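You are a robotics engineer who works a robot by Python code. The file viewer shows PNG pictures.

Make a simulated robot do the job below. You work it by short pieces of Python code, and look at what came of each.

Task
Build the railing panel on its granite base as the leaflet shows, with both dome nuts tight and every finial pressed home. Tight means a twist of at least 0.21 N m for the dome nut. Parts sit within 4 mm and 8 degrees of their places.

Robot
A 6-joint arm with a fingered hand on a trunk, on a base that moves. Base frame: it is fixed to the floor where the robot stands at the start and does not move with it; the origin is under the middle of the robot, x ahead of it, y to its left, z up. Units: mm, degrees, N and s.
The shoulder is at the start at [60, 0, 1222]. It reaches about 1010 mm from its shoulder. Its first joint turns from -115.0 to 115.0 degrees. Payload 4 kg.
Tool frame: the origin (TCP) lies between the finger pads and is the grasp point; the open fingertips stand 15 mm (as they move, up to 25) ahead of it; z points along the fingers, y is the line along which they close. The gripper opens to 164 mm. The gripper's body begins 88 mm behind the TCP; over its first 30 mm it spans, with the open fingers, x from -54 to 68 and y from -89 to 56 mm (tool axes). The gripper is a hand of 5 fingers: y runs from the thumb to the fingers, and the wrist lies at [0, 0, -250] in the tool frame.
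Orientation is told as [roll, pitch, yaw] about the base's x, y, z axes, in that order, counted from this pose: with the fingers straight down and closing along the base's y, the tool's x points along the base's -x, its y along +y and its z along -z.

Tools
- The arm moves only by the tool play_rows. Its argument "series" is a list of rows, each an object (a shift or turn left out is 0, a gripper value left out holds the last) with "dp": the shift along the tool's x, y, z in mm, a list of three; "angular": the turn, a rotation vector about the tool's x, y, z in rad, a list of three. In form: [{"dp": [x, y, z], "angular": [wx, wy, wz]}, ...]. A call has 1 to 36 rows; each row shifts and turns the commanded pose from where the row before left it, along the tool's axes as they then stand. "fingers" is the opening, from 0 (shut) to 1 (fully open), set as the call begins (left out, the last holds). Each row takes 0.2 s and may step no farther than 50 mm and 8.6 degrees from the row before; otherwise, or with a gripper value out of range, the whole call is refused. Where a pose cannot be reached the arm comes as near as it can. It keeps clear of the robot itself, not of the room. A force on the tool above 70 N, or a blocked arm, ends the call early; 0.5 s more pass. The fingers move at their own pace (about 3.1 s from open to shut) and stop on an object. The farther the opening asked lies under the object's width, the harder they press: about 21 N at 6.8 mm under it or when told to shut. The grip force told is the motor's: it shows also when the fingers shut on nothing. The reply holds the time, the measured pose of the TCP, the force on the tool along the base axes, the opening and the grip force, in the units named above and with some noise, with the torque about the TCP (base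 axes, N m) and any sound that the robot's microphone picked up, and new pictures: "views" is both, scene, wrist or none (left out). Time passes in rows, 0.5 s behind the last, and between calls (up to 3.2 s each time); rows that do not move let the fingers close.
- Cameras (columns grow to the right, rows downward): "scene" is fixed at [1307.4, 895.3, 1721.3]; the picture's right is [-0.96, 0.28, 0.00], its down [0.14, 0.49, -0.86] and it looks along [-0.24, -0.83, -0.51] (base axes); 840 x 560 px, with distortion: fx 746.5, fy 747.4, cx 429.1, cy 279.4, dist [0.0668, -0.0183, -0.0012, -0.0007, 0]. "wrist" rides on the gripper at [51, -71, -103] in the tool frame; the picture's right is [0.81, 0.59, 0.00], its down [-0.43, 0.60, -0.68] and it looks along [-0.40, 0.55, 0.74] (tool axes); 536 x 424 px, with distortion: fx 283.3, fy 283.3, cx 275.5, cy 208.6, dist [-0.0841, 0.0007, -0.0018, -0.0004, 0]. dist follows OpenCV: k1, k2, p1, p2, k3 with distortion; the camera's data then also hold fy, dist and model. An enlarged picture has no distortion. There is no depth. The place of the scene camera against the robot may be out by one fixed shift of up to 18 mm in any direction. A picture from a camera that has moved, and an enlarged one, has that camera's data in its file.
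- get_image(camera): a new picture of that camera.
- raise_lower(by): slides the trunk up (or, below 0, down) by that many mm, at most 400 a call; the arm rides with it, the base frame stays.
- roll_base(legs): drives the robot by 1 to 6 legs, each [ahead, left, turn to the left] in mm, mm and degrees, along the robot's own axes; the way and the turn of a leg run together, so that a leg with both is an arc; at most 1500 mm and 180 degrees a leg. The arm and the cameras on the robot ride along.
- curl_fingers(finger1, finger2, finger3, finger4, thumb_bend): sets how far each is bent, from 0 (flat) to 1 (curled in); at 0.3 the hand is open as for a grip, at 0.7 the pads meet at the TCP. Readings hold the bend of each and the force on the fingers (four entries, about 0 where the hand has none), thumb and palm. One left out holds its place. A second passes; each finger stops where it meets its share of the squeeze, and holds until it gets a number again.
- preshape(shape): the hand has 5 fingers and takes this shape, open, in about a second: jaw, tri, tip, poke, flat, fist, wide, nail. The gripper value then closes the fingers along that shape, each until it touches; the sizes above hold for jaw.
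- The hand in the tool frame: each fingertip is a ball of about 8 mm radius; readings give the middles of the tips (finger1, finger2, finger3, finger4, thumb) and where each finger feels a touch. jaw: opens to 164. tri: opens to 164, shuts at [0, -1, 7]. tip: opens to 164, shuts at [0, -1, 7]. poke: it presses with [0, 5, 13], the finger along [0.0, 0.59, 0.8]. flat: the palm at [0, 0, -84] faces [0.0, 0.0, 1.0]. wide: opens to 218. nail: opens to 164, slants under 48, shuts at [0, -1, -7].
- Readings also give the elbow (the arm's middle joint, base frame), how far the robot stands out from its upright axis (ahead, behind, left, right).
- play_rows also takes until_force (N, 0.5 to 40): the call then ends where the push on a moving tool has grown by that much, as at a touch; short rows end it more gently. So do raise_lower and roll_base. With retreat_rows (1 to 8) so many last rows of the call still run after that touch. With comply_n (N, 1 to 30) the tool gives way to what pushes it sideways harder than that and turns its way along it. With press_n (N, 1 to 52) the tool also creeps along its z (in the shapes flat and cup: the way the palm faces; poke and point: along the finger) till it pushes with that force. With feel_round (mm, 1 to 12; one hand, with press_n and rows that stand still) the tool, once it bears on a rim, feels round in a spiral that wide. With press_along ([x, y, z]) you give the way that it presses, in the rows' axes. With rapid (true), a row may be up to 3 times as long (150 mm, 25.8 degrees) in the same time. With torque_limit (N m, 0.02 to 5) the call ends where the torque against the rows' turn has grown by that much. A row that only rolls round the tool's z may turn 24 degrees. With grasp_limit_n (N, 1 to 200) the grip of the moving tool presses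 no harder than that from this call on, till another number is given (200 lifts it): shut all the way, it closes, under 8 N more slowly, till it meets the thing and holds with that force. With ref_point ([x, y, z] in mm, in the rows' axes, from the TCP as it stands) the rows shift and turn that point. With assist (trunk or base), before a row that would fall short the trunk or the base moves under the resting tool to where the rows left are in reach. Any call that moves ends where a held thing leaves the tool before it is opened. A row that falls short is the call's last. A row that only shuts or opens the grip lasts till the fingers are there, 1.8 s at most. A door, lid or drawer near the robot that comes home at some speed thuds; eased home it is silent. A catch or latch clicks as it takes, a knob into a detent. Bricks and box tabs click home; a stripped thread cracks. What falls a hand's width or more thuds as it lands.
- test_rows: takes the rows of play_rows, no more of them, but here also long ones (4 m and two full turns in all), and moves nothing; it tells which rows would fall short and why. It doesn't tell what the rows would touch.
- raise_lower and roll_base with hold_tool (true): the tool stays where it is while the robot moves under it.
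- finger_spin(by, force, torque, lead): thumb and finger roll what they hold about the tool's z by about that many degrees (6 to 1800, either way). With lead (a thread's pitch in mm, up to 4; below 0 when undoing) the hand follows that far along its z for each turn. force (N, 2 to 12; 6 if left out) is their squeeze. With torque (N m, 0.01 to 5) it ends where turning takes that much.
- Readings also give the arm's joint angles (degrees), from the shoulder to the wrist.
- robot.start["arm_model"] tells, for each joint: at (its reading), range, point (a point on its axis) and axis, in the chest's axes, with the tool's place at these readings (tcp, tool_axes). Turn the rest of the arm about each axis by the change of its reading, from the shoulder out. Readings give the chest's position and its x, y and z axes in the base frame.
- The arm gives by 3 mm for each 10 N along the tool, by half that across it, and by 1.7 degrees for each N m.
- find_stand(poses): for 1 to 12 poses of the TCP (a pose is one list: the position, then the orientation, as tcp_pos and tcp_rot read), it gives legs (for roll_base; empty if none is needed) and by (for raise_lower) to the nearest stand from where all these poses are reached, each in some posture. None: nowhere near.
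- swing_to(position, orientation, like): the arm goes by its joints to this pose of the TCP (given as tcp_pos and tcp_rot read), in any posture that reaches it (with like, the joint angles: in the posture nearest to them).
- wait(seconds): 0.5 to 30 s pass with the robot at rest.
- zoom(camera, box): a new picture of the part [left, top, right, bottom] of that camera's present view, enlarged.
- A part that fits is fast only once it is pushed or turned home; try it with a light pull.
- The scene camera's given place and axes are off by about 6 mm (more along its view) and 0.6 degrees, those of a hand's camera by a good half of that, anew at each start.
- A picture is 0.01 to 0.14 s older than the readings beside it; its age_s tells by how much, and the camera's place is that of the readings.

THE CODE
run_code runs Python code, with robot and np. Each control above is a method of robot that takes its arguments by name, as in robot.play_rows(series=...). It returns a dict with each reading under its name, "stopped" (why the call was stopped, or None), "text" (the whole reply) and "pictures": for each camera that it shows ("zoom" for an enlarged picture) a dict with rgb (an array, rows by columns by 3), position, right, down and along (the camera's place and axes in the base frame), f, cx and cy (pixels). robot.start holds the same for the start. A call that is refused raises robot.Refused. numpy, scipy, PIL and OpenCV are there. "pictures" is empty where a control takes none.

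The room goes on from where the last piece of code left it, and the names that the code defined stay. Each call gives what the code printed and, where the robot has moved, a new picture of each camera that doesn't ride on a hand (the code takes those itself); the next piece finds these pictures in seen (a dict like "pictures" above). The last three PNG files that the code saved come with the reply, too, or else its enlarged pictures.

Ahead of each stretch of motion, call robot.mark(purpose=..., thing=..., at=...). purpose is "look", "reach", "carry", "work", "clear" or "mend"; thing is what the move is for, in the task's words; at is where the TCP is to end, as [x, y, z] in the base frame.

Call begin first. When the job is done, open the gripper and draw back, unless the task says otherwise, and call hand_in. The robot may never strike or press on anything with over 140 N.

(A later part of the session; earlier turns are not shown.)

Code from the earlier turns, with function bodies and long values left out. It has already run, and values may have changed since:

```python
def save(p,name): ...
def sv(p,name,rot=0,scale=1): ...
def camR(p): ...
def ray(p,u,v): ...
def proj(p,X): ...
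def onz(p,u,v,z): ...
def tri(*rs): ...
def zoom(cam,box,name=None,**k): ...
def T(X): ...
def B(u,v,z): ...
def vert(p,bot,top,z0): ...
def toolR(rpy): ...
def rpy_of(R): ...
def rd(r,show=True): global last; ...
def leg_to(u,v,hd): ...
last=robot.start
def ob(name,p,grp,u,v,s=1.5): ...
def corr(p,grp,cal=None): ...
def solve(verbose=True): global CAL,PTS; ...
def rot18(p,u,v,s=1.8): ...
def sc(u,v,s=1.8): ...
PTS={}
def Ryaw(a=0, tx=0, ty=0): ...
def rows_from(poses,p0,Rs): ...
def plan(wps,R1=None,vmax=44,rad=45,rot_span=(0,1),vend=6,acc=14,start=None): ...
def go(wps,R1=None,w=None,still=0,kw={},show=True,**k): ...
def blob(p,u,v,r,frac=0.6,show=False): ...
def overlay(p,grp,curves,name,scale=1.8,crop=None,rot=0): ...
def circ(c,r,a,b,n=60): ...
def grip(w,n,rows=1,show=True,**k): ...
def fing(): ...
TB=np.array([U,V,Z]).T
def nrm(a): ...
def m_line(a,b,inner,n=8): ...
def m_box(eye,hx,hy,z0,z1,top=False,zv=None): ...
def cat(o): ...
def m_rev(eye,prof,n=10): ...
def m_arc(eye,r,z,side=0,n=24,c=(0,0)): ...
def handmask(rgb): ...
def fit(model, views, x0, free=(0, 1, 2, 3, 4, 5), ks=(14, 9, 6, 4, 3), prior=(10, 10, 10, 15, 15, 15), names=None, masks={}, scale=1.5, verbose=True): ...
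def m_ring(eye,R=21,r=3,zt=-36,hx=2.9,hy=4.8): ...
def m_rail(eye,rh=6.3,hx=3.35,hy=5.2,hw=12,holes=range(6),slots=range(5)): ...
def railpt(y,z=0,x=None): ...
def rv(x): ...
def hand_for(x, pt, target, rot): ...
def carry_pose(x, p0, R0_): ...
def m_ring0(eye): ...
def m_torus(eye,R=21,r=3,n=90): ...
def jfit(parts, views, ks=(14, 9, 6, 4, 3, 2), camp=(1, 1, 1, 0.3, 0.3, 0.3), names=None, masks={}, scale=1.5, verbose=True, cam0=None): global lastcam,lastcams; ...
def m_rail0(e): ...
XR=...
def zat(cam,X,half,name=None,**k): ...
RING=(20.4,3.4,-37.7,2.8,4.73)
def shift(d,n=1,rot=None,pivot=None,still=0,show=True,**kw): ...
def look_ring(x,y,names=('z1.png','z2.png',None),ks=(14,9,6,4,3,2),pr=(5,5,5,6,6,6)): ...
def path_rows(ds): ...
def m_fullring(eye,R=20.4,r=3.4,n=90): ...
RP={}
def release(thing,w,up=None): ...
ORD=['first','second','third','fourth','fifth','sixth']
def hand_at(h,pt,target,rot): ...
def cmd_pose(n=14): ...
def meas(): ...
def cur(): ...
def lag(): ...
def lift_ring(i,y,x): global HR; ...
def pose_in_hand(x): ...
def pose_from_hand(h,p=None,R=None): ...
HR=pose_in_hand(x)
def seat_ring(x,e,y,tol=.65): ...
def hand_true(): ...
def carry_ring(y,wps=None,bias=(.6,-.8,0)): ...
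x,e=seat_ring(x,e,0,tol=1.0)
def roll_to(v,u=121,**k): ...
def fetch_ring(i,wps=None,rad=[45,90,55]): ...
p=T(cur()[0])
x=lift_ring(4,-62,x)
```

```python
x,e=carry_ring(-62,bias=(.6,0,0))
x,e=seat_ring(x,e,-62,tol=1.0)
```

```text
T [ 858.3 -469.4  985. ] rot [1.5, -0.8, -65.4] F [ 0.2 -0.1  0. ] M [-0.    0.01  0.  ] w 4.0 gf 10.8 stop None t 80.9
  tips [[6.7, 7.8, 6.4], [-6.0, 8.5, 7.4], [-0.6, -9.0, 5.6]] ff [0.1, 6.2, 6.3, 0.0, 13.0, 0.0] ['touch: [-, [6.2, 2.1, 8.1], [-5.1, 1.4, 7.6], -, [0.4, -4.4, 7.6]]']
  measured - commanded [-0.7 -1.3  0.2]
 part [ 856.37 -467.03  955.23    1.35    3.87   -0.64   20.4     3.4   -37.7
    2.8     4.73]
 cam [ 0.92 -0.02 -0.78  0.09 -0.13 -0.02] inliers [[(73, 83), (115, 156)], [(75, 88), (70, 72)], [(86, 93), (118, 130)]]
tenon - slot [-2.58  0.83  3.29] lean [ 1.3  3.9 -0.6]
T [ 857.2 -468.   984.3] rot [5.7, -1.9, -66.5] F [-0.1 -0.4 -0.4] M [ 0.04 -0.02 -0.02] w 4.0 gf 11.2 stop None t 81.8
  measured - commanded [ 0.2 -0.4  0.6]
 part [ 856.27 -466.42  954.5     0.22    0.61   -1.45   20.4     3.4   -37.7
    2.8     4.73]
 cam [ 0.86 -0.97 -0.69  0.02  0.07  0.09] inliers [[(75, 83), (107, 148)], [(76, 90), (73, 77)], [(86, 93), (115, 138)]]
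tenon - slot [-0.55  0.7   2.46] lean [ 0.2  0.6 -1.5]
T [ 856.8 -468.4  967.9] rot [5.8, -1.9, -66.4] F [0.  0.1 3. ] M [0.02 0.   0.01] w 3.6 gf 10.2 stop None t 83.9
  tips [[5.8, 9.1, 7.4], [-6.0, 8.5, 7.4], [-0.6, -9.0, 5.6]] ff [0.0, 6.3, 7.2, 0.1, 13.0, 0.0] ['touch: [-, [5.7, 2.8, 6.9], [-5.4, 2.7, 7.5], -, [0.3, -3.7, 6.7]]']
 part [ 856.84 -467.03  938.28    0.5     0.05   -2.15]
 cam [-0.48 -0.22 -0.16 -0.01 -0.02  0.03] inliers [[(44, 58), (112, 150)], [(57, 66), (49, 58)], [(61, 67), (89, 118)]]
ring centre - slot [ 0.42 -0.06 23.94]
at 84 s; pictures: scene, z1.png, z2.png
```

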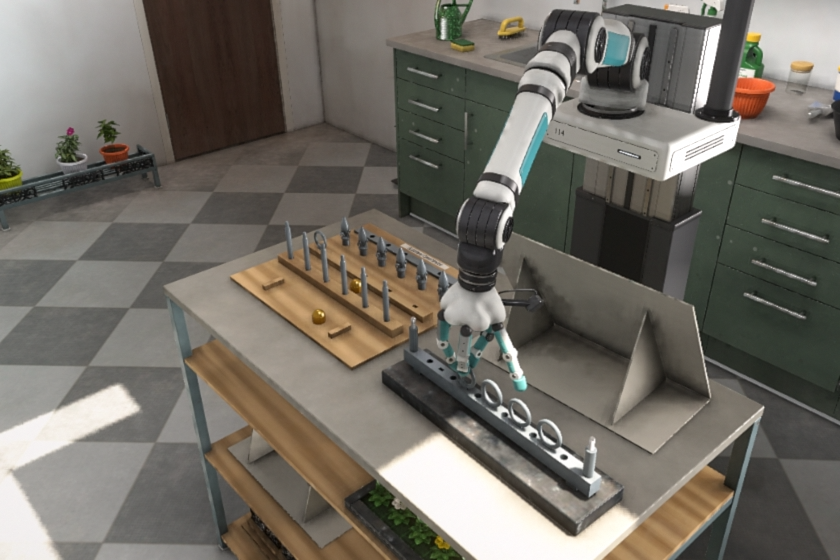

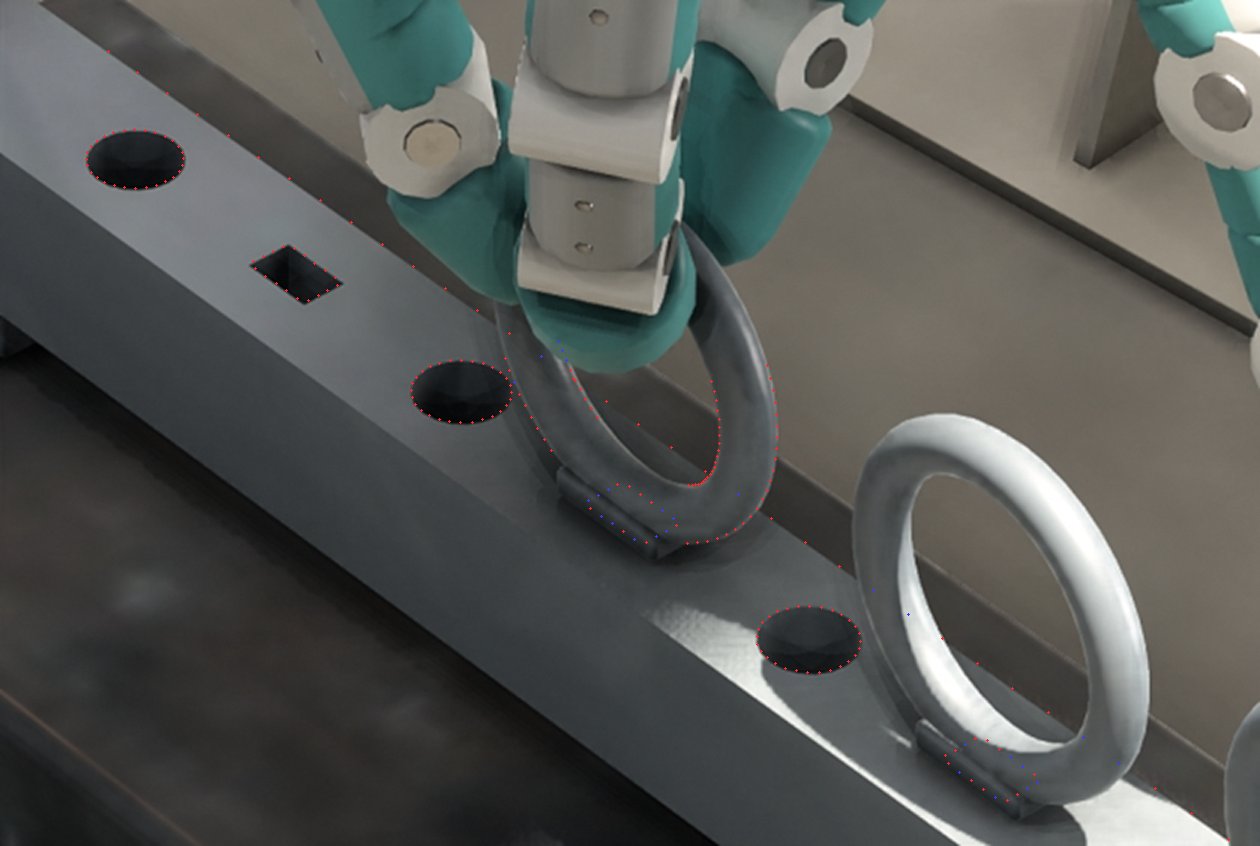

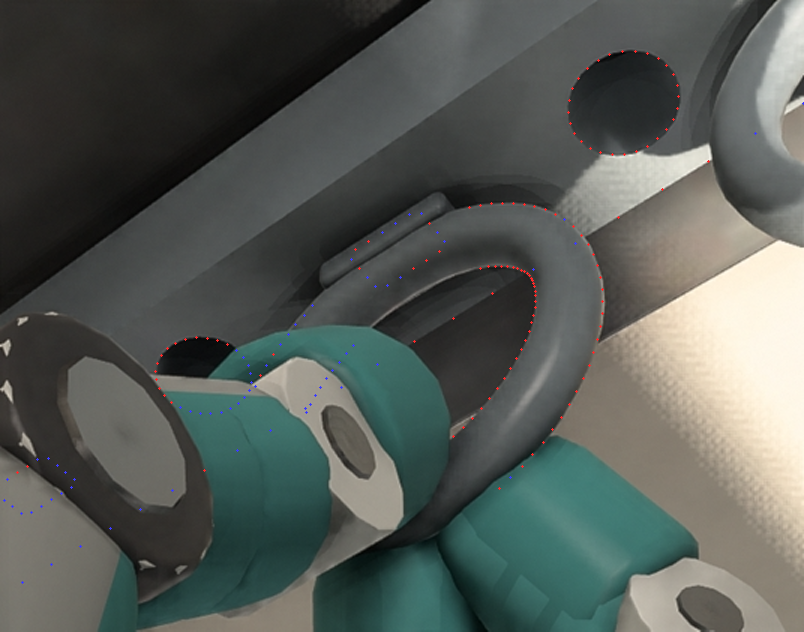

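```python
release('fourth ring',22)
x=fetch_ring(5)
x=lift_ring(5,-124,x)
xx=x.copy();piv=x[:3]+[0,0,20.4];xx[:3]=piv+rv([0,2,0])@(x[:3]-piv);xx[4]+=2;HR=pose_in_hand(xx)
x,e=carry_ring(-124,bias=(.3,0,0))
x,e=seat_ring(x,e,-124,tol=1.0)
```

```text
T [ 857.4 -466.9  965.6] rot [5.7, -1.9, -66.4] F [-0.4  0.6  0.7] M [ 0.    0.01 -0.02] w 23.5 gf 0.0 stop None t 85.6
T [  715.5 -1105.4   925.5] rot [0.2, 0.1, -64.2] F [0.5 0.1 0.4] M [ 0.01  0.03 -0.01] w 23.5 gf 0.2 stop None t 91.0
  measured - commanded [ 0.4 -1.8  0.3]
 part [  713.78 -1104.65   896.6      0.      -0.03     0.29]
 cam [-1.85  0.61  1.85 -0.    0.06  0.02] inliers [[(47, 51)], [(69, 71)]]
hand - aim [ 0.9 -3.3 -0.7]
T [  714.5 -1101.6   925.3] rot [0.2, 0.1, -64.2] F [-0.5  0.1 -0.2] M [ 0.    0.   -0.02] w 23.5 gf 0.1 stop None t 91.4
T [  714.4 -1101.7   925.2] rot [0.2, 0.1, -64.2] F [ 0.4 -0.8  0.2] M [-0.03 -0.01 -0.01] w 4.4 gf 10.8 stop None t 92.7
  tips [[5.5, 8.3, 6.3], [-7.4, 9.4, 6.8], [0.5, -10.6, 6.9]] ff [0.1, 6.1, 4.5, 0.1, 6.7, 0.1] ['touch: [-, [3.8, 3.9, 8.3], [-3.6, 5.3, 7.7], -, [-0.1, -5.5, 7.0]]']
T [  714.7 -1100.5  1010. ] rot [0.2, 0.1, -64.2] F [-0.5 -0.2  0.9] M [ 0.01  0.03 -0.04] w 4.1 gf 11.0 stop None t 94.3
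  tips [[5.5, 8.3, 6.3], [-7.2, 9.2, 6.5], [0.5, -10.6, 6.9]] ff [0.0, 9.1, 7.1, 0.0, 10.6, 0.0] ['touch: [-, [4.5, 4.7, 8.1], [-4.0, 4.7, 7.0], -, [0.1, -3.4, 7.9]]']
 part [  713.68 -1102.8    982.92    -1.57     0.19     2.28    20.4      3.4
   -37.7      2.8      4.73]
 cam [0.01 0.05 0.57 0.02 0.08 0.09] inliers [[(76, 86)], [(83, 85)]]
in hand [-2.37 -1.09 27.08]
T [ 856.4 -528.7  983.5] rot [2.2, 1.6, -68.1] F [-0.5 -0.1 -0.3] M [-0.02  0.01 -0.01] w 3.4 gf 11.3 stop None t 99.1
  tips [[4.8, 7.2, 7.5], [-6.0, 7.8, 6.2], [0.5, -10.6, 6.9]] ff [0.1, 9.2, 4.8, 0.0, 12.1, 0.0] ['touch: [-, [4.8, 3.7, 8.2], [-4.8, 3.8, 7.3], -, [0.6, -4.9, 7.0]]']
  measured - commanded [ 0.7 -1.4  0.4]
 part [ 854.54 -528.63  954.25   -0.11    0.37   -1.42   20.4     3.4   -37.7
    2.8     4.73]
 cam [ 0.29  0.9  -1.44 -0.06  0.01 -0.  ] inliers [[(75, 83), (89, 93)], [(70, 88), (59, 63)], [(86, 92), (100, 127)]]
tenon - slot [-0.3   0.24  2.17] lean [-0.1  0.4 -1.4]
T [ 855.1 -527.7  966.8] rot [2.2, 1.6, -68.1] F [0.4 1.3 1.7] M [-0.01  0.05  0.01] w 3.4 gf 11.4 stop None t 101.2
  tips [[4.8, 7.2, 7.5], [-6.0, 7.8, 6.2], [0.5, -10.6, 6.9]] ff [0.1, 8.9, 5.0, 0.1, 12.0, 0.0] ['touch: [-, [4.6, 1.8, 8.3], [-5.0, 2.2, 6.8], -, [0.7, -5.2, 6.8]]']
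 part [ 854.38 -528.93  938.36   -0.35   -0.52   -1.92]
 cam [-0.24 -0.61  0.73 -0.35 -0.14  0.06] inliers [[(50, 59), (80, 92)], [(58, 65), (36, 42)], [(64, 69), (72, 93)]]
ring centre - slot [-0.21  0.01 23.98]
at 101 s; pictures: scene, z1.png, z2.png
```

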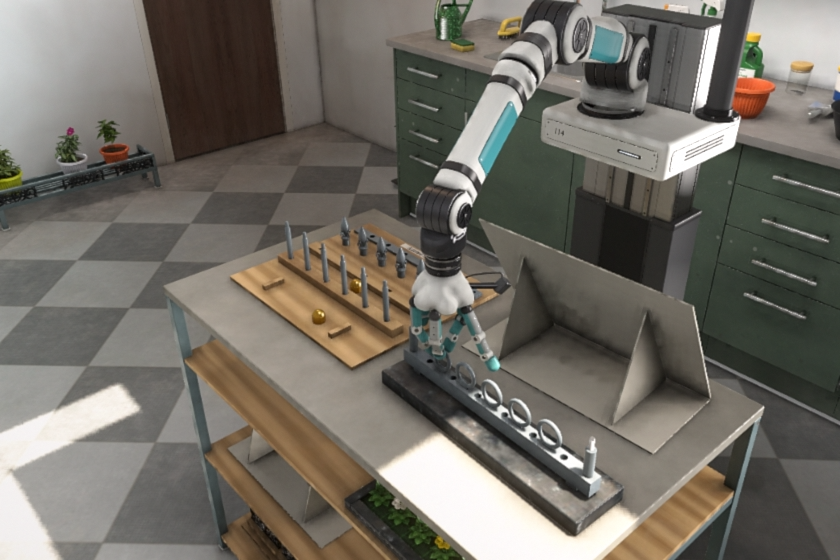

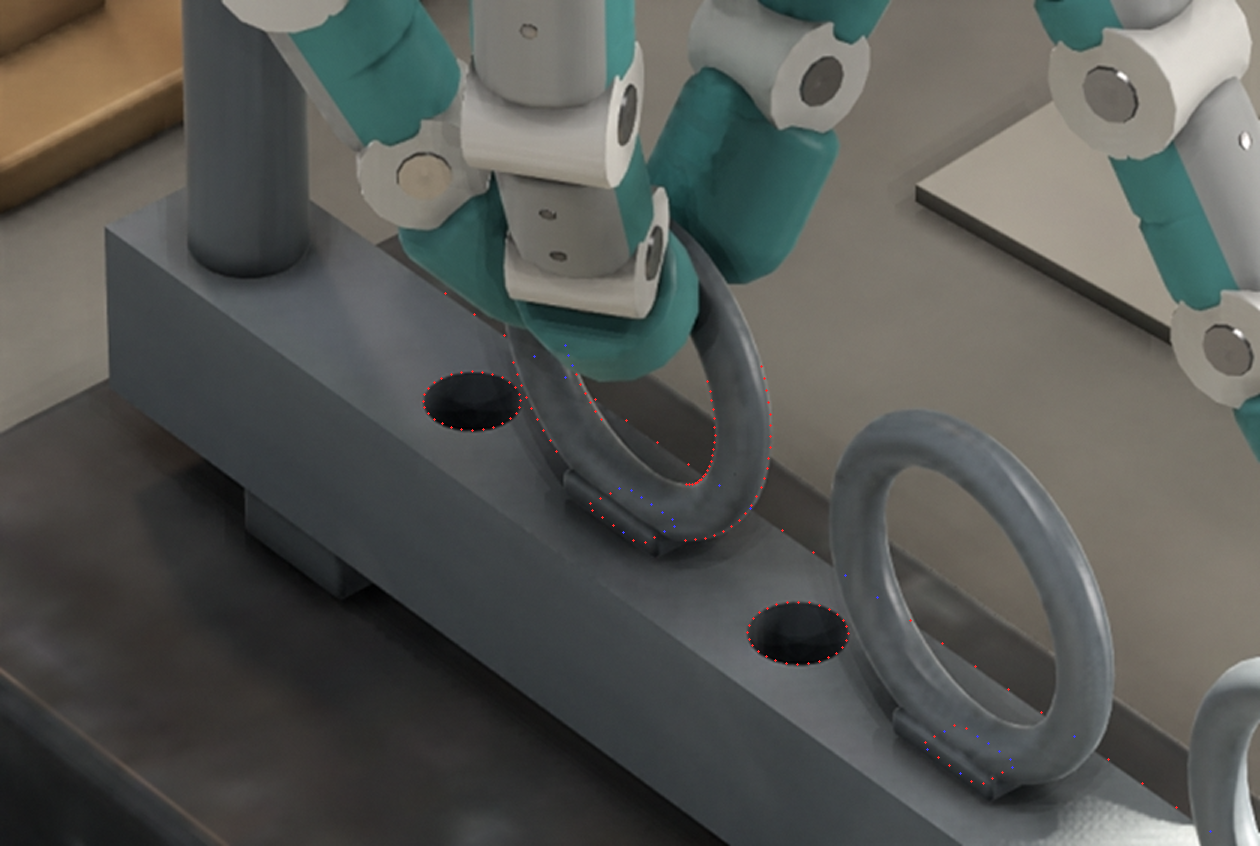

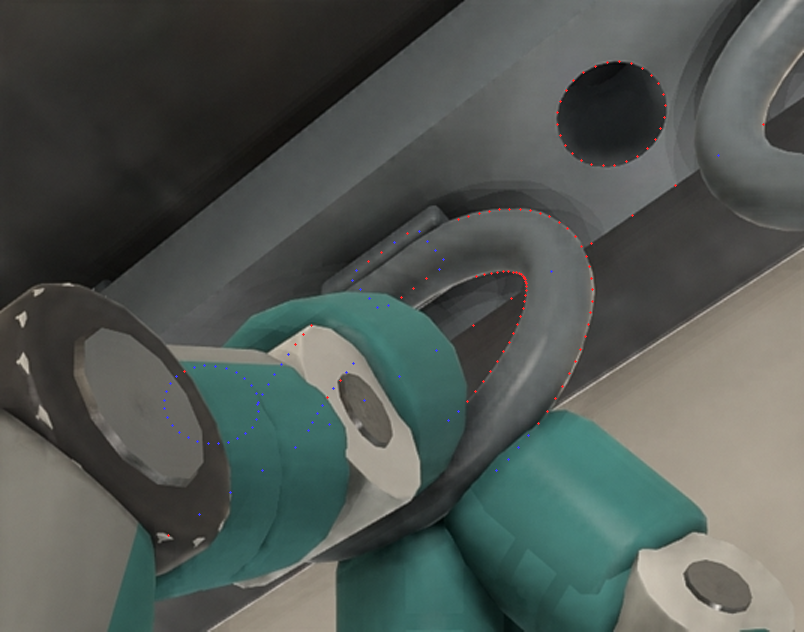

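```python
# bar frame: origin at the top centre, z up
def m_bar(eye,rb=5.6,rp=3.7,zs=-15,zlo=-88,zhi=-17,bot=0,top=1):
    o=[m_rev(eye,[((rb,zlo),(rb,zhi))],n=10)]
    if top: o+=[m_rev(eye,[((rp,zs+3),(rp,-2))],n=12),m_arc(eye,rp-1.1,0,-1,8)]
    if bot: o+=[m_arc(eye,rb-.5,zlo-1.5,1,12)]
    return cat(o)
print(T(PTS['bar1t']),T(PTS['bar3t']))
b1t=T(PTS['bar1t']);BP={}
for i in range(1,7):
    g=[b1t[0],b1t[1]-70.1*(i-1),969.3,0,0,0,5.6,3.7,-15,-88,-17,0,1];a=zat('scene',B(g[0],g[1],925),40)
    try:
        BP[i]=jfit([(m_bar,g,[3,3,0,1,1,0,.5,.5]),(lambda e:m_arc(e,6.3,0,1,14),[g[0],g[1],876.4,0,0,0],[3,3])],[(a,'S')],names=['z%d.png'%(i-3)] if i>3 else None,scale=1.5,ks=(8,5,3,2))
    except Exception as ex: print(i,ex)
```

```text
[ 794.49 -757.72  969.14] [ 793.78 -898.34  968.4 ]
 part [ 794.24 -757.92  969.3     0.01    0.13    0.      5.9     3.93  -15.
  -88.    -17.      0.      1.  ]
 part [ 794.08 -758.07  876.4     0.      0.      0.  ]
 cam [0. 0. 0. 0. 0. 0.] inliers [[(90, 90), (13, 14)]]
 part [ 794.4  -827.92  969.3     0.      0.1     0.      5.97    3.96  -15.
  -88.    -17.      0.      1.  ]
 part [ 794.27 -828.15  876.4     0.      0.      0.  ]
 cam [0. 0. 0. 0. 0. 0.] inliers [[(90, 90), (13, 14)]]
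 part [ 794.39 -897.91  969.3     0.03    0.12    0.      5.96    3.95  -15.
  -88.    -17.      0.      1.  ]
 part [ 794.26 -898.01  876.4     0.      0.      0.  ]
 cam [0. 0. 0. 0. 0. 0.] inliers [[(90, 90), (14, 14)]]
 part [ 794.55 -968.07  969.3     0.01    0.15    0.      5.95    3.96  -15.
  -88.    -17.      0.      1.  ]
 part [ 794.36 -968.2   876.4     0.      0.      0.  ]
 cam [0. 0. 0. 0. 0. 0.] inliers [[(90, 90), (14, 14)]]
 part [  794.6  -1038.25   969.3      0.03     0.1      0.       5.93     3.94
   -15.     -88.     -17.       0.       1.  ]
 part [  794.27 -1038.22   876.4      0.       0.       0.  ]
 cam [0. 0. 0. 0. 0. 0.] inliers [[(89, 89), (13, 14)]]
 part [  794.81 -1108.17   969.3      0.03     0.17     0.       5.97     3.96
   -15.     -88.     -17.       0.       1.  ]
 part [  794.56 -1108.37   876.4      0.       0.       0.  ]
 cam [0. 0. 0. 0. 0. 0.] inliers [[(87, 89), (13, 14)]]
at 101 s; pictures: z1.png, z2.png, z3.png
```

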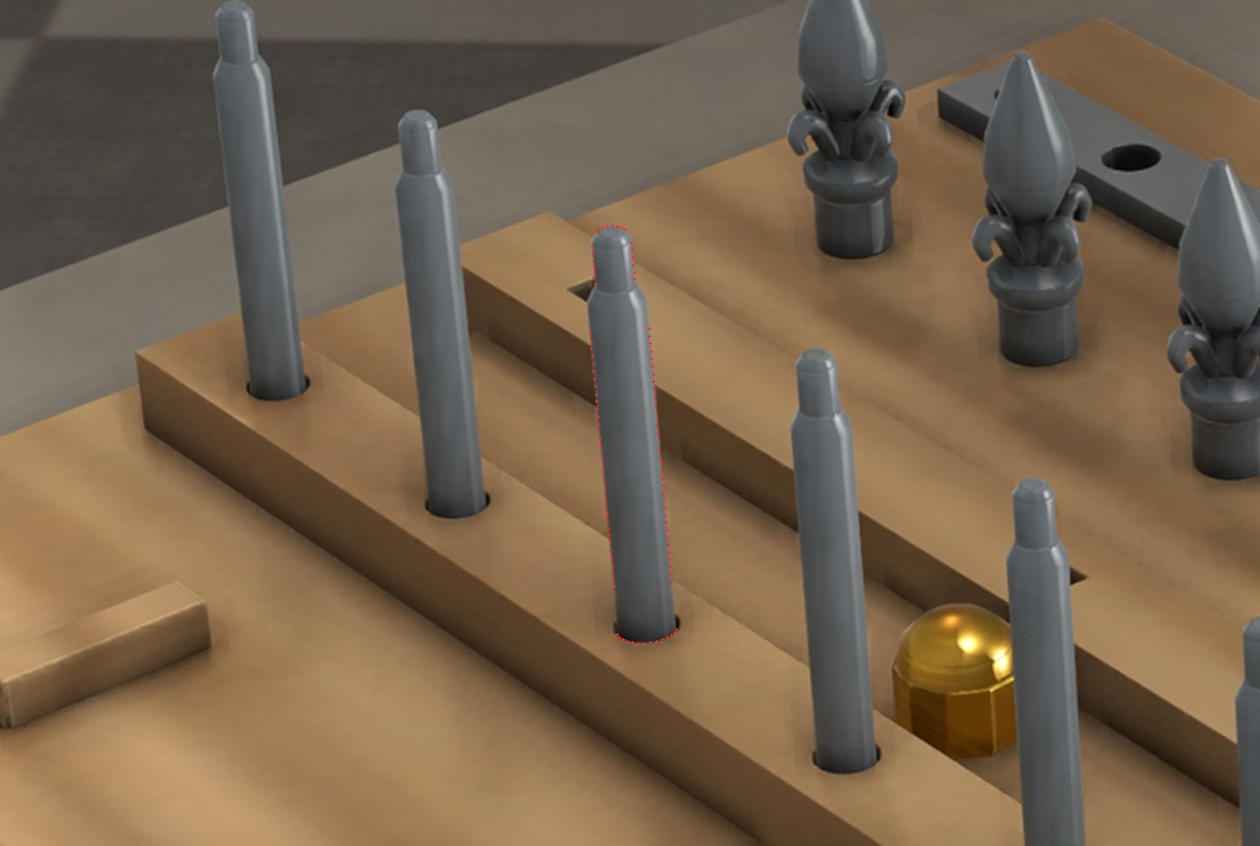

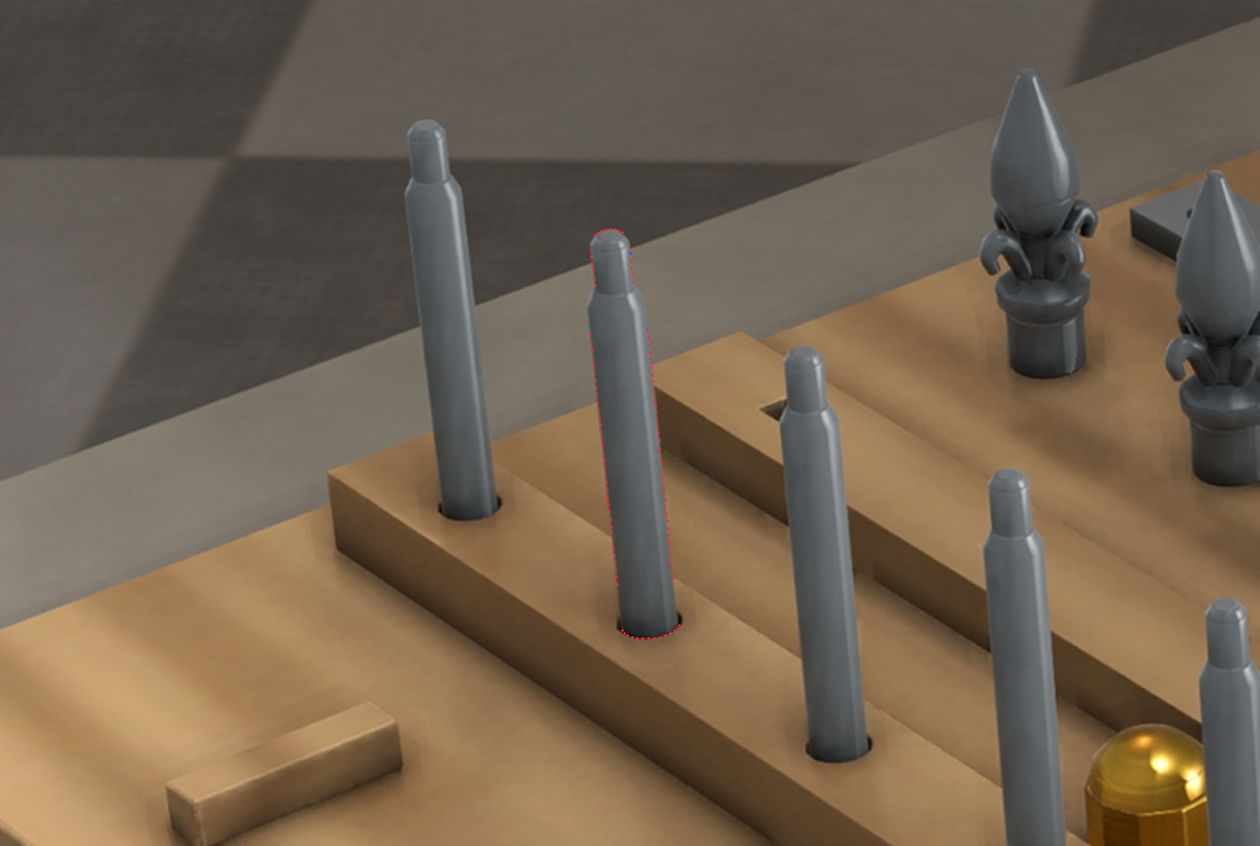

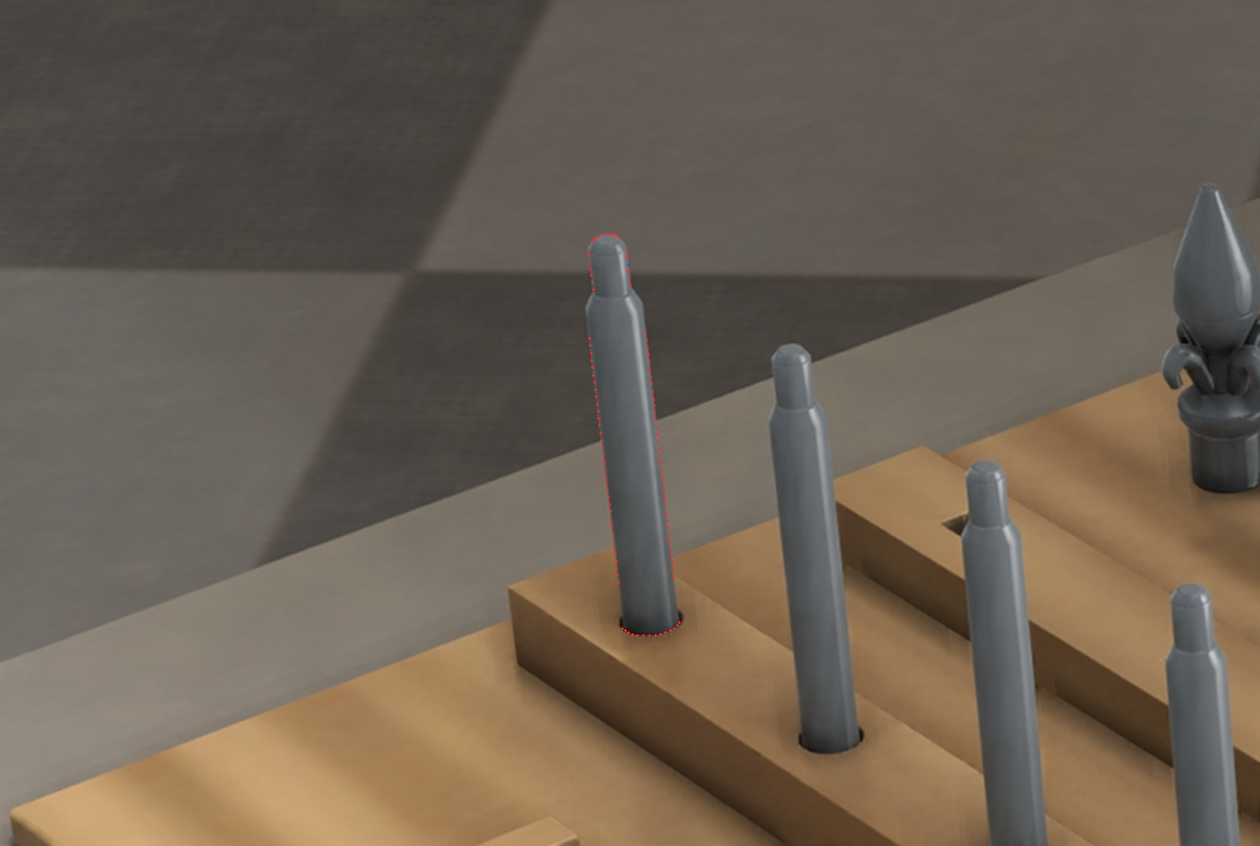

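```python
BAR=(5.96,3.95,-15)
def m_barmid(eye,zlo=-88,zhi=-48): return m_rev(eye,[((5.96,zlo),(5.96,zhi))],n=16)
def fetch_bar(i,n,wps=None,rad=[45,55],F=16):
    g=BP[i][0];tp=np.array([g[0]+.3,g[1]+1.0,946.]);p=T(cur()[0])
    robot.mark(purpose='reach',thing=ORD[n-1]+' bar',at=B(*tp).tolist())
    r=go((wps if wps is not None else [(p[0],p[1],max(1030,p[2]+48))])+[(tp[0],tp[1],1030),tp],Ryaw(0),rad=rad,rot_span=(.05,.6),vend=6,acc=12);lag()
    assert not r['stopped']
    return close_bar(i,tp,F)
def close_bar(i,tp,F):
    g=BP[i][0]
    a=zat('scene',B(g[0],g[1],915),35);b=zat('wrist',B(g[0],g[1],900),70)
    o=jfit([(m_barmid,list(g[:6]),[.2,.2,0,.1,.1,0]),(lambda e:m_arc(e,6.5,0,1,14),[g[0]-.15,g[1]-.1,876.4,0,0,0],[])],[(a,'S'),(b,'w')],camp=(1.5,1.5,1.5,.15,.15,.15),ks=(20,14,9,6,4,3,2),names=[None,'z3.png'])
    d=hand_true()-(tp-[0,1.0,0]);print('hand - aim',d.round(1))
    if abs(d[0])>2.5 or abs(d[1])>3.5: shift(-d*[.7,.7,0],1)
    r=grip(0,F);fing()
    assert r['width']>7 and r['finger forces'][4]>3
    return o[0]
release('fifth ring',27)
for t_ in [(857,-436,1075),(795,-1108,1090),(795,-1108,946)]:
    print(robot.test_rows(series=plan([t_],Ryaw(0))[0])['text'][:200])
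x=fetch_bar(4,1)
```

```text
T [ 855.7 -528.5  966.4] rot [2.1, 1.8, -68.2] F [-0.3  0.4  0.2] M [ 0.   -0.02  0.01] w 26.9 gf 0.1 stop None t 102.9
every row is in reach
fingertips at the last pose, as now bent (base frame): [[882.0, 56.0, 1083.0], [972.0, -9.0, 1068.0], [982.0, -32.0, 1069.0], [976.0, -145.0, 1085.0], [941.0, -37.0, 1069.0]]
every row is in reach
fingertips at the last pose, as now bent (base frame): [[1112.0, -578.0, 1098.0], [1202.0, -642.0, 1083.0], [1213.0, -666.0, 1084.0], [1207.0, -778.0, 1100.0], [1172.0, -671.0, 1
every row is in reach
fingertips at the last pose, as now bent (base frame): [[1113.0, -578.0, 954.0], [1203.0, -643.0, 939.0], [1213.0, -666.0, 940.0], [1208.0, -779.0, 956.0], [1172.0, -671.0, 940.0
T [ 794.6 -967.2  946.4] rot [0.0, -0.1, -65.0] F [-0.5  0.3  0. ] M [-0.03 -0.02 -0.04] w 26.9 gf 0.1 stop None t 107.2
  measured - commanded [ 0.1 -0.1  0.6]
 part [ 794.56 -967.98  969.3     0.03    0.15    0.  ]
 cam [ 0.03  1.09 -0.02  0.04 -0.02 -0.02] inliers [[(59, 60), (12, 14)], [(39, 41), (12, 14)]]
hand - aim [0.4 0.4 1.2]
T [ 794.9 -966.4  945.7] rot [0.1, 0.0, -64.7] F [ 0.5 -0.  -0.6] M [ 0.03 -0.01  0.  ] w 8.7 gf 15.3 stop None t 108.5
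  tips [[5.5, 7.9, 5.3], [-6.7, 9.6, 6.2], [0.1, -11.0, 6.4]] ff [0.0, 7.2, 8.7, 0.0, 12.7, 0.1] ['touch: [-, [2.2, 3.4, 5.5], [-5.0, 5.3, 6.0], -, [-1.4, -6.3, 6.7]]']
at 109 s; pictures: scene, z3.png
```

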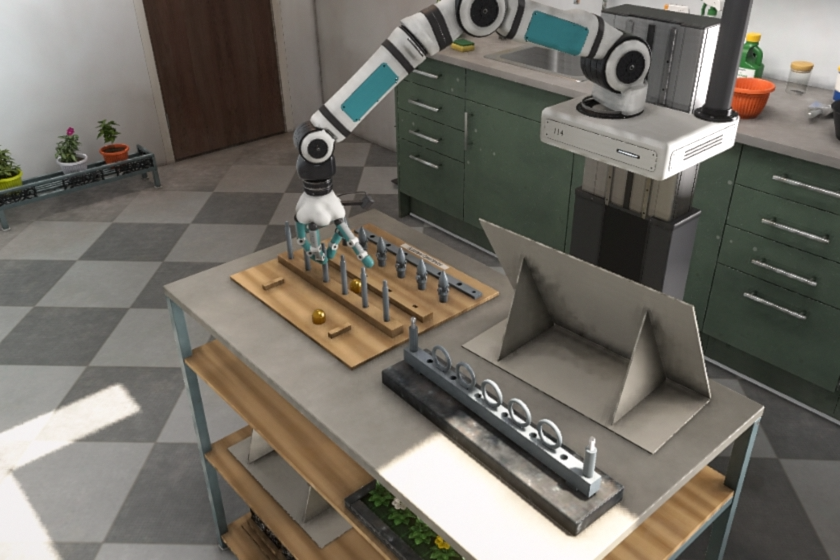

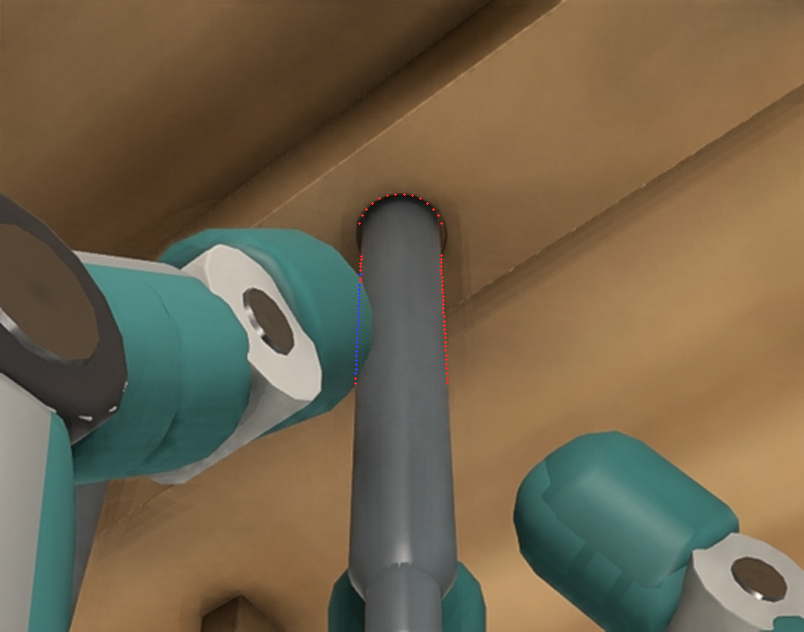

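```python
def m_heldbar(eye,L=113,ch=1.0):
    o=[m_rev(eye,[((5.96,-L+4),(5.96,-48 if eye[0]>0 else -18))],n=12),m_arc(eye,5.96,-L+ch,1,14)]
    if eye[0]<0: o+=[m_rev(eye,[((3.95,-11),(3.95,-2))],n=24)]
    return cat(o)
LB=113
def lift_bar(n,y,x,free=False):
    global HR
    robot.mark(purpose='carry',thing=ORD[n-1]+' bar',at=B(*(railpt(y)+[0,0,70])).tolist())
    p0,R0_=cur();p=T(p0)
    r=go([(p[0],p[1],1025)],acc=8,vend=14);fing()
    x=carry_pose(x,p0,R0_)
    a=zat('scene',TB@(x[:3]-[0,0,75]),32);b=zat('wrist',TB@(x[:3]-[0,0,45]),95)
    x=jfit([(m_heldbar,list(x[:6])+[LB],(3,3,1 if free else 2,6,6,0,4 if free else 0))],[(a,'S'),(b,'w')],names=['z1.png','z2.png'],ks=(24,16,10,6,4,3,2))[0]
    HR=pose_in_hand(x);print('in hand',HR[0]);return x
x=lift_bar(1,-31,x,True)
```

```text
T [ 795.4 -966.8 1025.1] rot [0.0, -0.1, -64.9] F [-0.4 -0.  -0.7] M [0.03 0.02 0.  ] w 8.6 gf 16.2 stop None t 110.0
  tips [[5.5, 7.9, 5.3], [-6.7, 9.6, 6.2], [0.1, -11.0, 6.4]] ff [0.1, 8.3, 9.6, 0.0, 14.1, 0.0] ['touch: [-, [2.0, 3.8, 6.5], [-5.4, 5.5, 6.9], -, [-0.5, -5.9, 6.2]]']
Traceback (most recent call last):
  File "code45", line 16, in <module>
    x=lift_bar(1,-31,x,True)
  File "code45", line 14, in lift_bar
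    x=jfit([(m_heldbar,list(x[:6])+[LB],(3,3,1 if free else 2,6,6,0,4 if free else 0))],[(a,'S'),(b,'w')],names=['z1.png','z2.png'],ks=(24,16,10,6,4,3,2))[0]
      ~~~~^^^^^^^^^^^^^^^^^^^^^^^^^^^^^^^^^^^^^^^^^^^^^^^^^^^^^^^^^^^^^^^^^^^^^^^^^^^^^^^^^^^^^^^^^^^^^^^^^^^^^^^^^^^^^^^^^^^^^^^^^^^^^^^^^^^^^^^^^^^^^^^^
  File "code26", line 41, in jfit
    X[free]=least_squares(res,X[free],max_nfev=12).x
            ~~~~~~~~~~~~~^^^^^^^^^^^^^^^^^^^^^^^^^
  File "code26", line 38, in res
    a,nv,_,_=geo(XX,q);r.append((((a-tg)*nv).sum(1))[ok])
                                   ~^~~
ValueError: operands could not be broadcast together with shapes (84,2) (86,2)
at 110 s; pictures: scene, 1120_zoom.png, 1122_zoom.png
```

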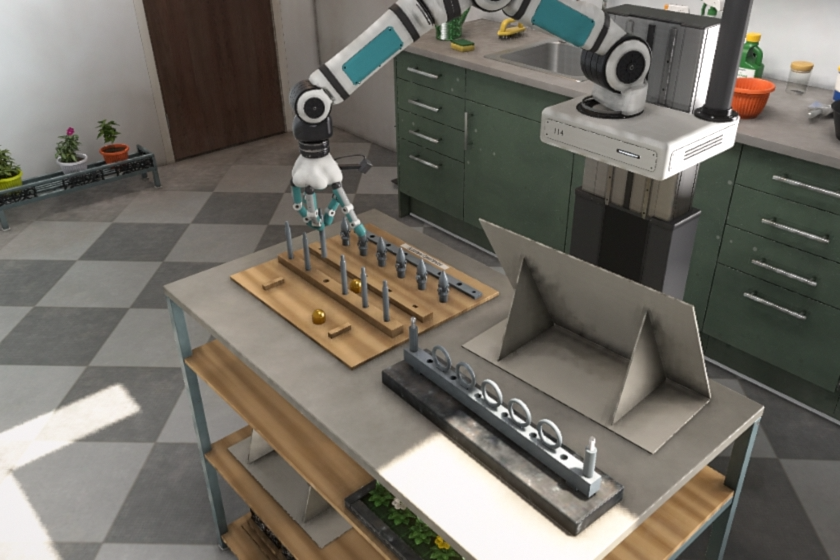

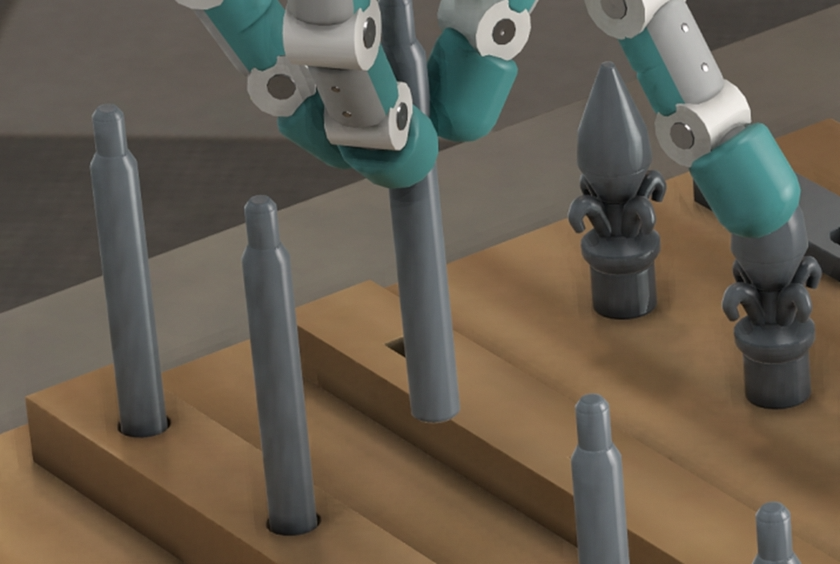

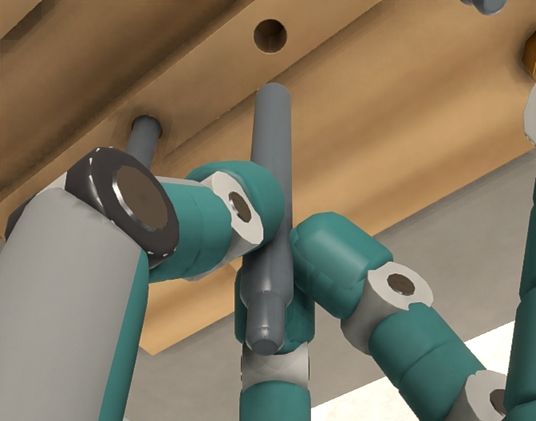

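```python
def m_heldbar(eye,L=113,ch=1.0):
    o=[m_rev(eye,[((5.96,-108),(5.96,-48 if eye[0]>0 else -18))],n=12),m_arc(eye,5.96,-L+ch,1,14)]
    if eye[0]<0: o+=[m_rev(eye,[((3.95,-11),(3.95,-2))],n=24),m_arc(eye,3.95,-1.5,-1,8)]
    return cat(o)
def see_bar(x,free=False):
    global HR
    a=zat('scene',TB@(x[:3]-[0,0,75]),32);b=zat('wrist',TB@(x[:3]-[0,0,40]),85)
    x=jfit([(m_heldbar,list(x[:6])+[LB],(3,3,2,6,6,0,4 if free else 0))],[(a,'S'),(b,'w')],names=['z1.png','z2.png'],ks=(24,16,10,6,4,3,2))[0]
    HR=pose_in_hand(x);print('in hand',HR[0]);return x
def lift_bar(n,y,x):
    robot.mark(purpose='carry',thing=ORD[n-1]+' bar',at=B(*(railpt(y)+[0,0,70])).tolist())
    p0,R0_=cur();p=T(p0)
    r=go([(p[0],p[1],1025)],acc=8,vend=14);fing()
    return see_bar(carry_pose(x,p0,R0_))
x=see_bar(np.array([794.6,-968,969.3+79,0,0,0]),True)
```

```text
part [ 793.88 -968.7  1049.78    1.15   -0.22    0.    112.41]
 cam [-0.23 -0.06 -0.09 -0.05  0.1   0.05] inliers [[(86, 86)], [(99, 105)]]
in hand [ -1.98  -1.56 -24.68]
at 110 s; pictures: z1.png, z2.png
```

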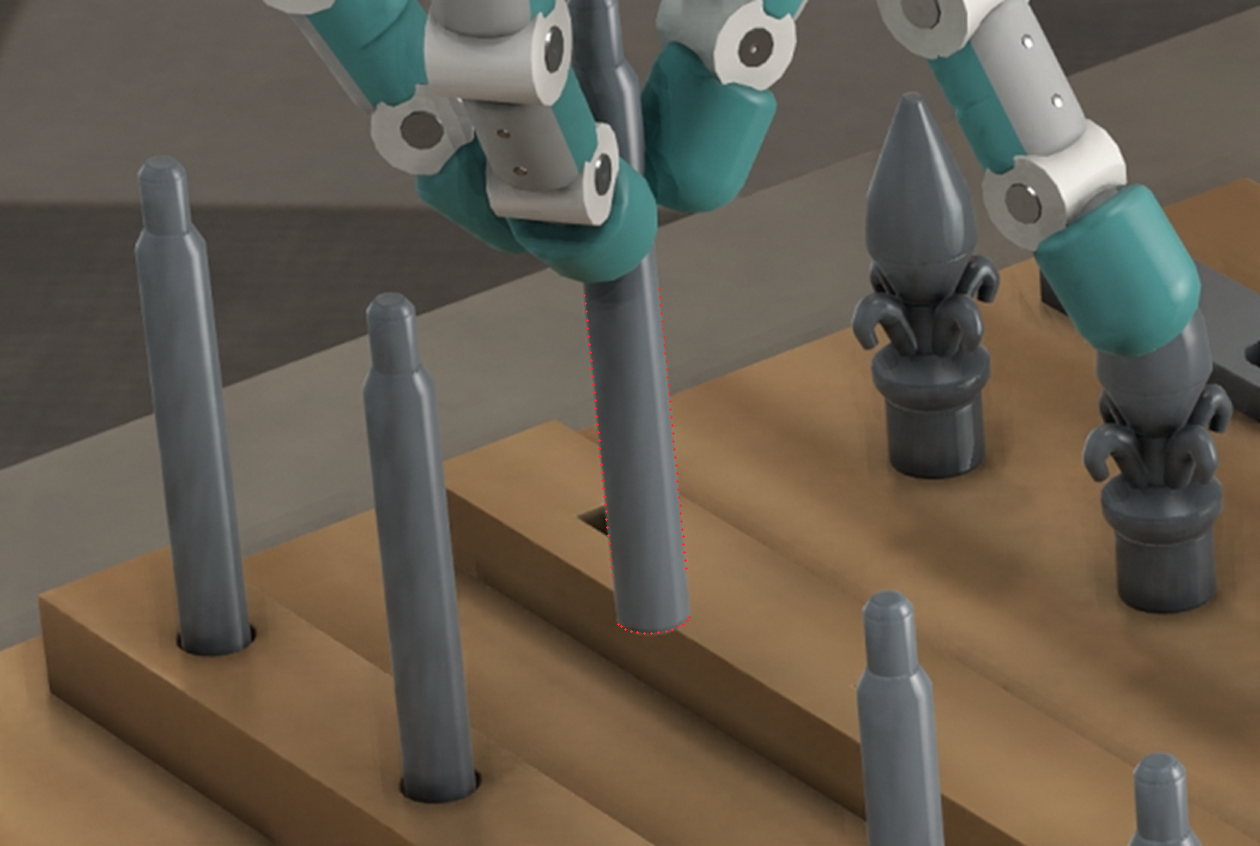

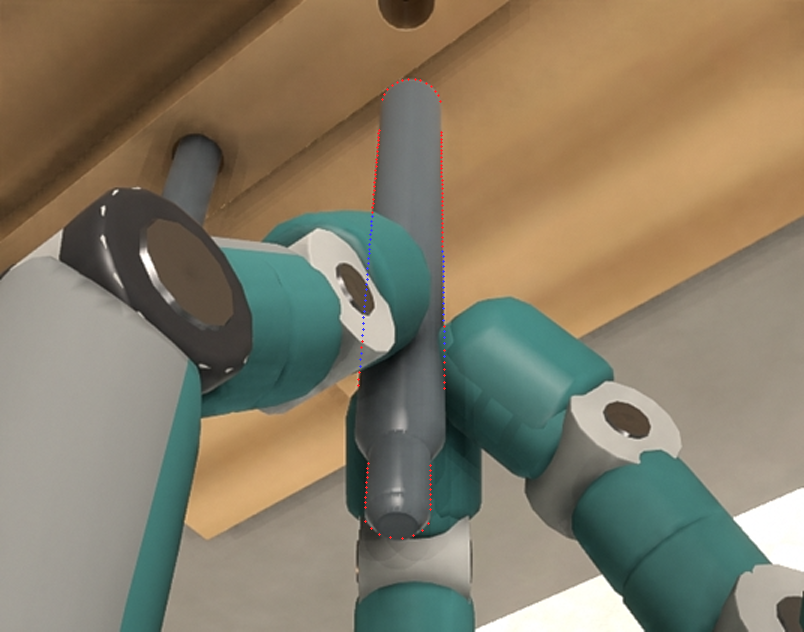

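```python
LB=112.4
RS={}
def fit_rings(names=False):
    for j in range(5):
        c=railpt(-124+62*j,24);a=zat('scene',TB@c,28)
        RS[j]=jfit([(m_fullring,list(c)+[0,0,-1.7],[.5,.5,1,0,2,3])],[(a,'S')],ks=(8,5,3,2),verbose=False)[0];print('ring',j+1,(RS[j][:3]-railpt(-124+62*j)).round(2),RS[j][3:6].round(1))
fit_rings()
def bar_bot(x): return x[:3]+rv(x[3:6])@[0,0,-LB]
def look_bar(x,y,ks=(16,10,6,4,3,2),names=('z1.png','z2.png',None)):
    P=TB@(railpt(y)+[0,0,max(25,bar_bot(x)[2]-914+5)]);a=zat('scene',P,38);b=zat('wrist',TB@(x[:3]-[0,0,55]),95);c=zat('wrist',P,150)
    hid=max(0,railpt(y)[2]-bar_bot(x)[2])
    mod=m_heldbar if hid<=0 else (lambda e,L:cat([m_rev(e,[((5.96,-108+hid),(5.96,-48 if e[0]>0 else -18))],n=12)]+([m_rev(e,[((3.95,-11),(3.95,-2))],n=24),m_arc(e,3.95,-1.5,-1,8)] if e[0]<0 else [])))
    x=jfit([(mod,list(x[:6])+[LB],(4,4,2,4,4,0)),(m_rail,XR,[])],[(a,'S'),(b,'w'),(c,'w')],names=names,ks=ks)[0][:6]
    e=bar_bot(x)-railpt(y);print('bar foot - hole',e.round(2),'lean',x[3:5].round(1));return x,e
def carry_bar(y,wps):
    tp,Rt=hand_at(HR,(0,0,-LB),railpt(y,38),[0,0,0])
    r=go(wps+[(tp[0],tp[1],1082),tp],Rt,rad=[50]*len(wps)+[30],rot_span=(.1,.85),acc=12,vend=5,still=1);fing();lag()
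    assert not r['stopped']
    return look_bar(pose_from_hand(HR),y)
x,e=carry_bar(-31,[(826,-950,1088),(846,-600,1088)])
```

```text
ring 1 [-0.29  0.09 23.94] [ 0.   0.1 -2.2]
ring 2 [ 0.15 -0.09 23.99] [ 0.   0.4 -2.3]
ring 3 [-0.03  0.13 23.92] [ 0.  -0.3 -3.9]
ring 4 [ 0.21 -0.09 24.05] [ 0.  -0.3 -2.2]
ring 5 [ 0.14  0.1  23.85] [ 0.  -0.3 -2. ]
T [ 858.5 -435.  1040.3] rot [-0.2, -1.0, -65.0] F [-0.7 -0.6 -0.4] M [ 0.01 -0.04 -0.02] w 9.8 gf 16.2 stop None t 114.8
  tips [[5.5, 7.9, 5.3], [-8.5, 10.7, 6.5], [0.3, -9.9, 4.7]] ff [0.0, 8.2, 9.6, 0.0, 13.3, 0.1] ['touch: [-, [1.8, 3.5, 5.7], [-5.1, 4.9, 6.2], -, [-0.5, -5.4, 4.5]]']
  measured - commanded [-0.6 -0.2  0.3]
 part [ 858.19 -435.97 1064.35   -0.18   -0.07   -0.1   112.4 ]
 cam [ 1.15 -0.06 -1.32  0.15 -0.14  0.04] inliers [[(79, 82), (119, 128)], [(96, 102), (59, 83)], [(100, 111), (117, 152)]]
bar foot - hole [ 1.   -0.34 37.63] lean [-0.2 -0.1]
at 115 s; pictures: scene, z1.png, z2.png
```

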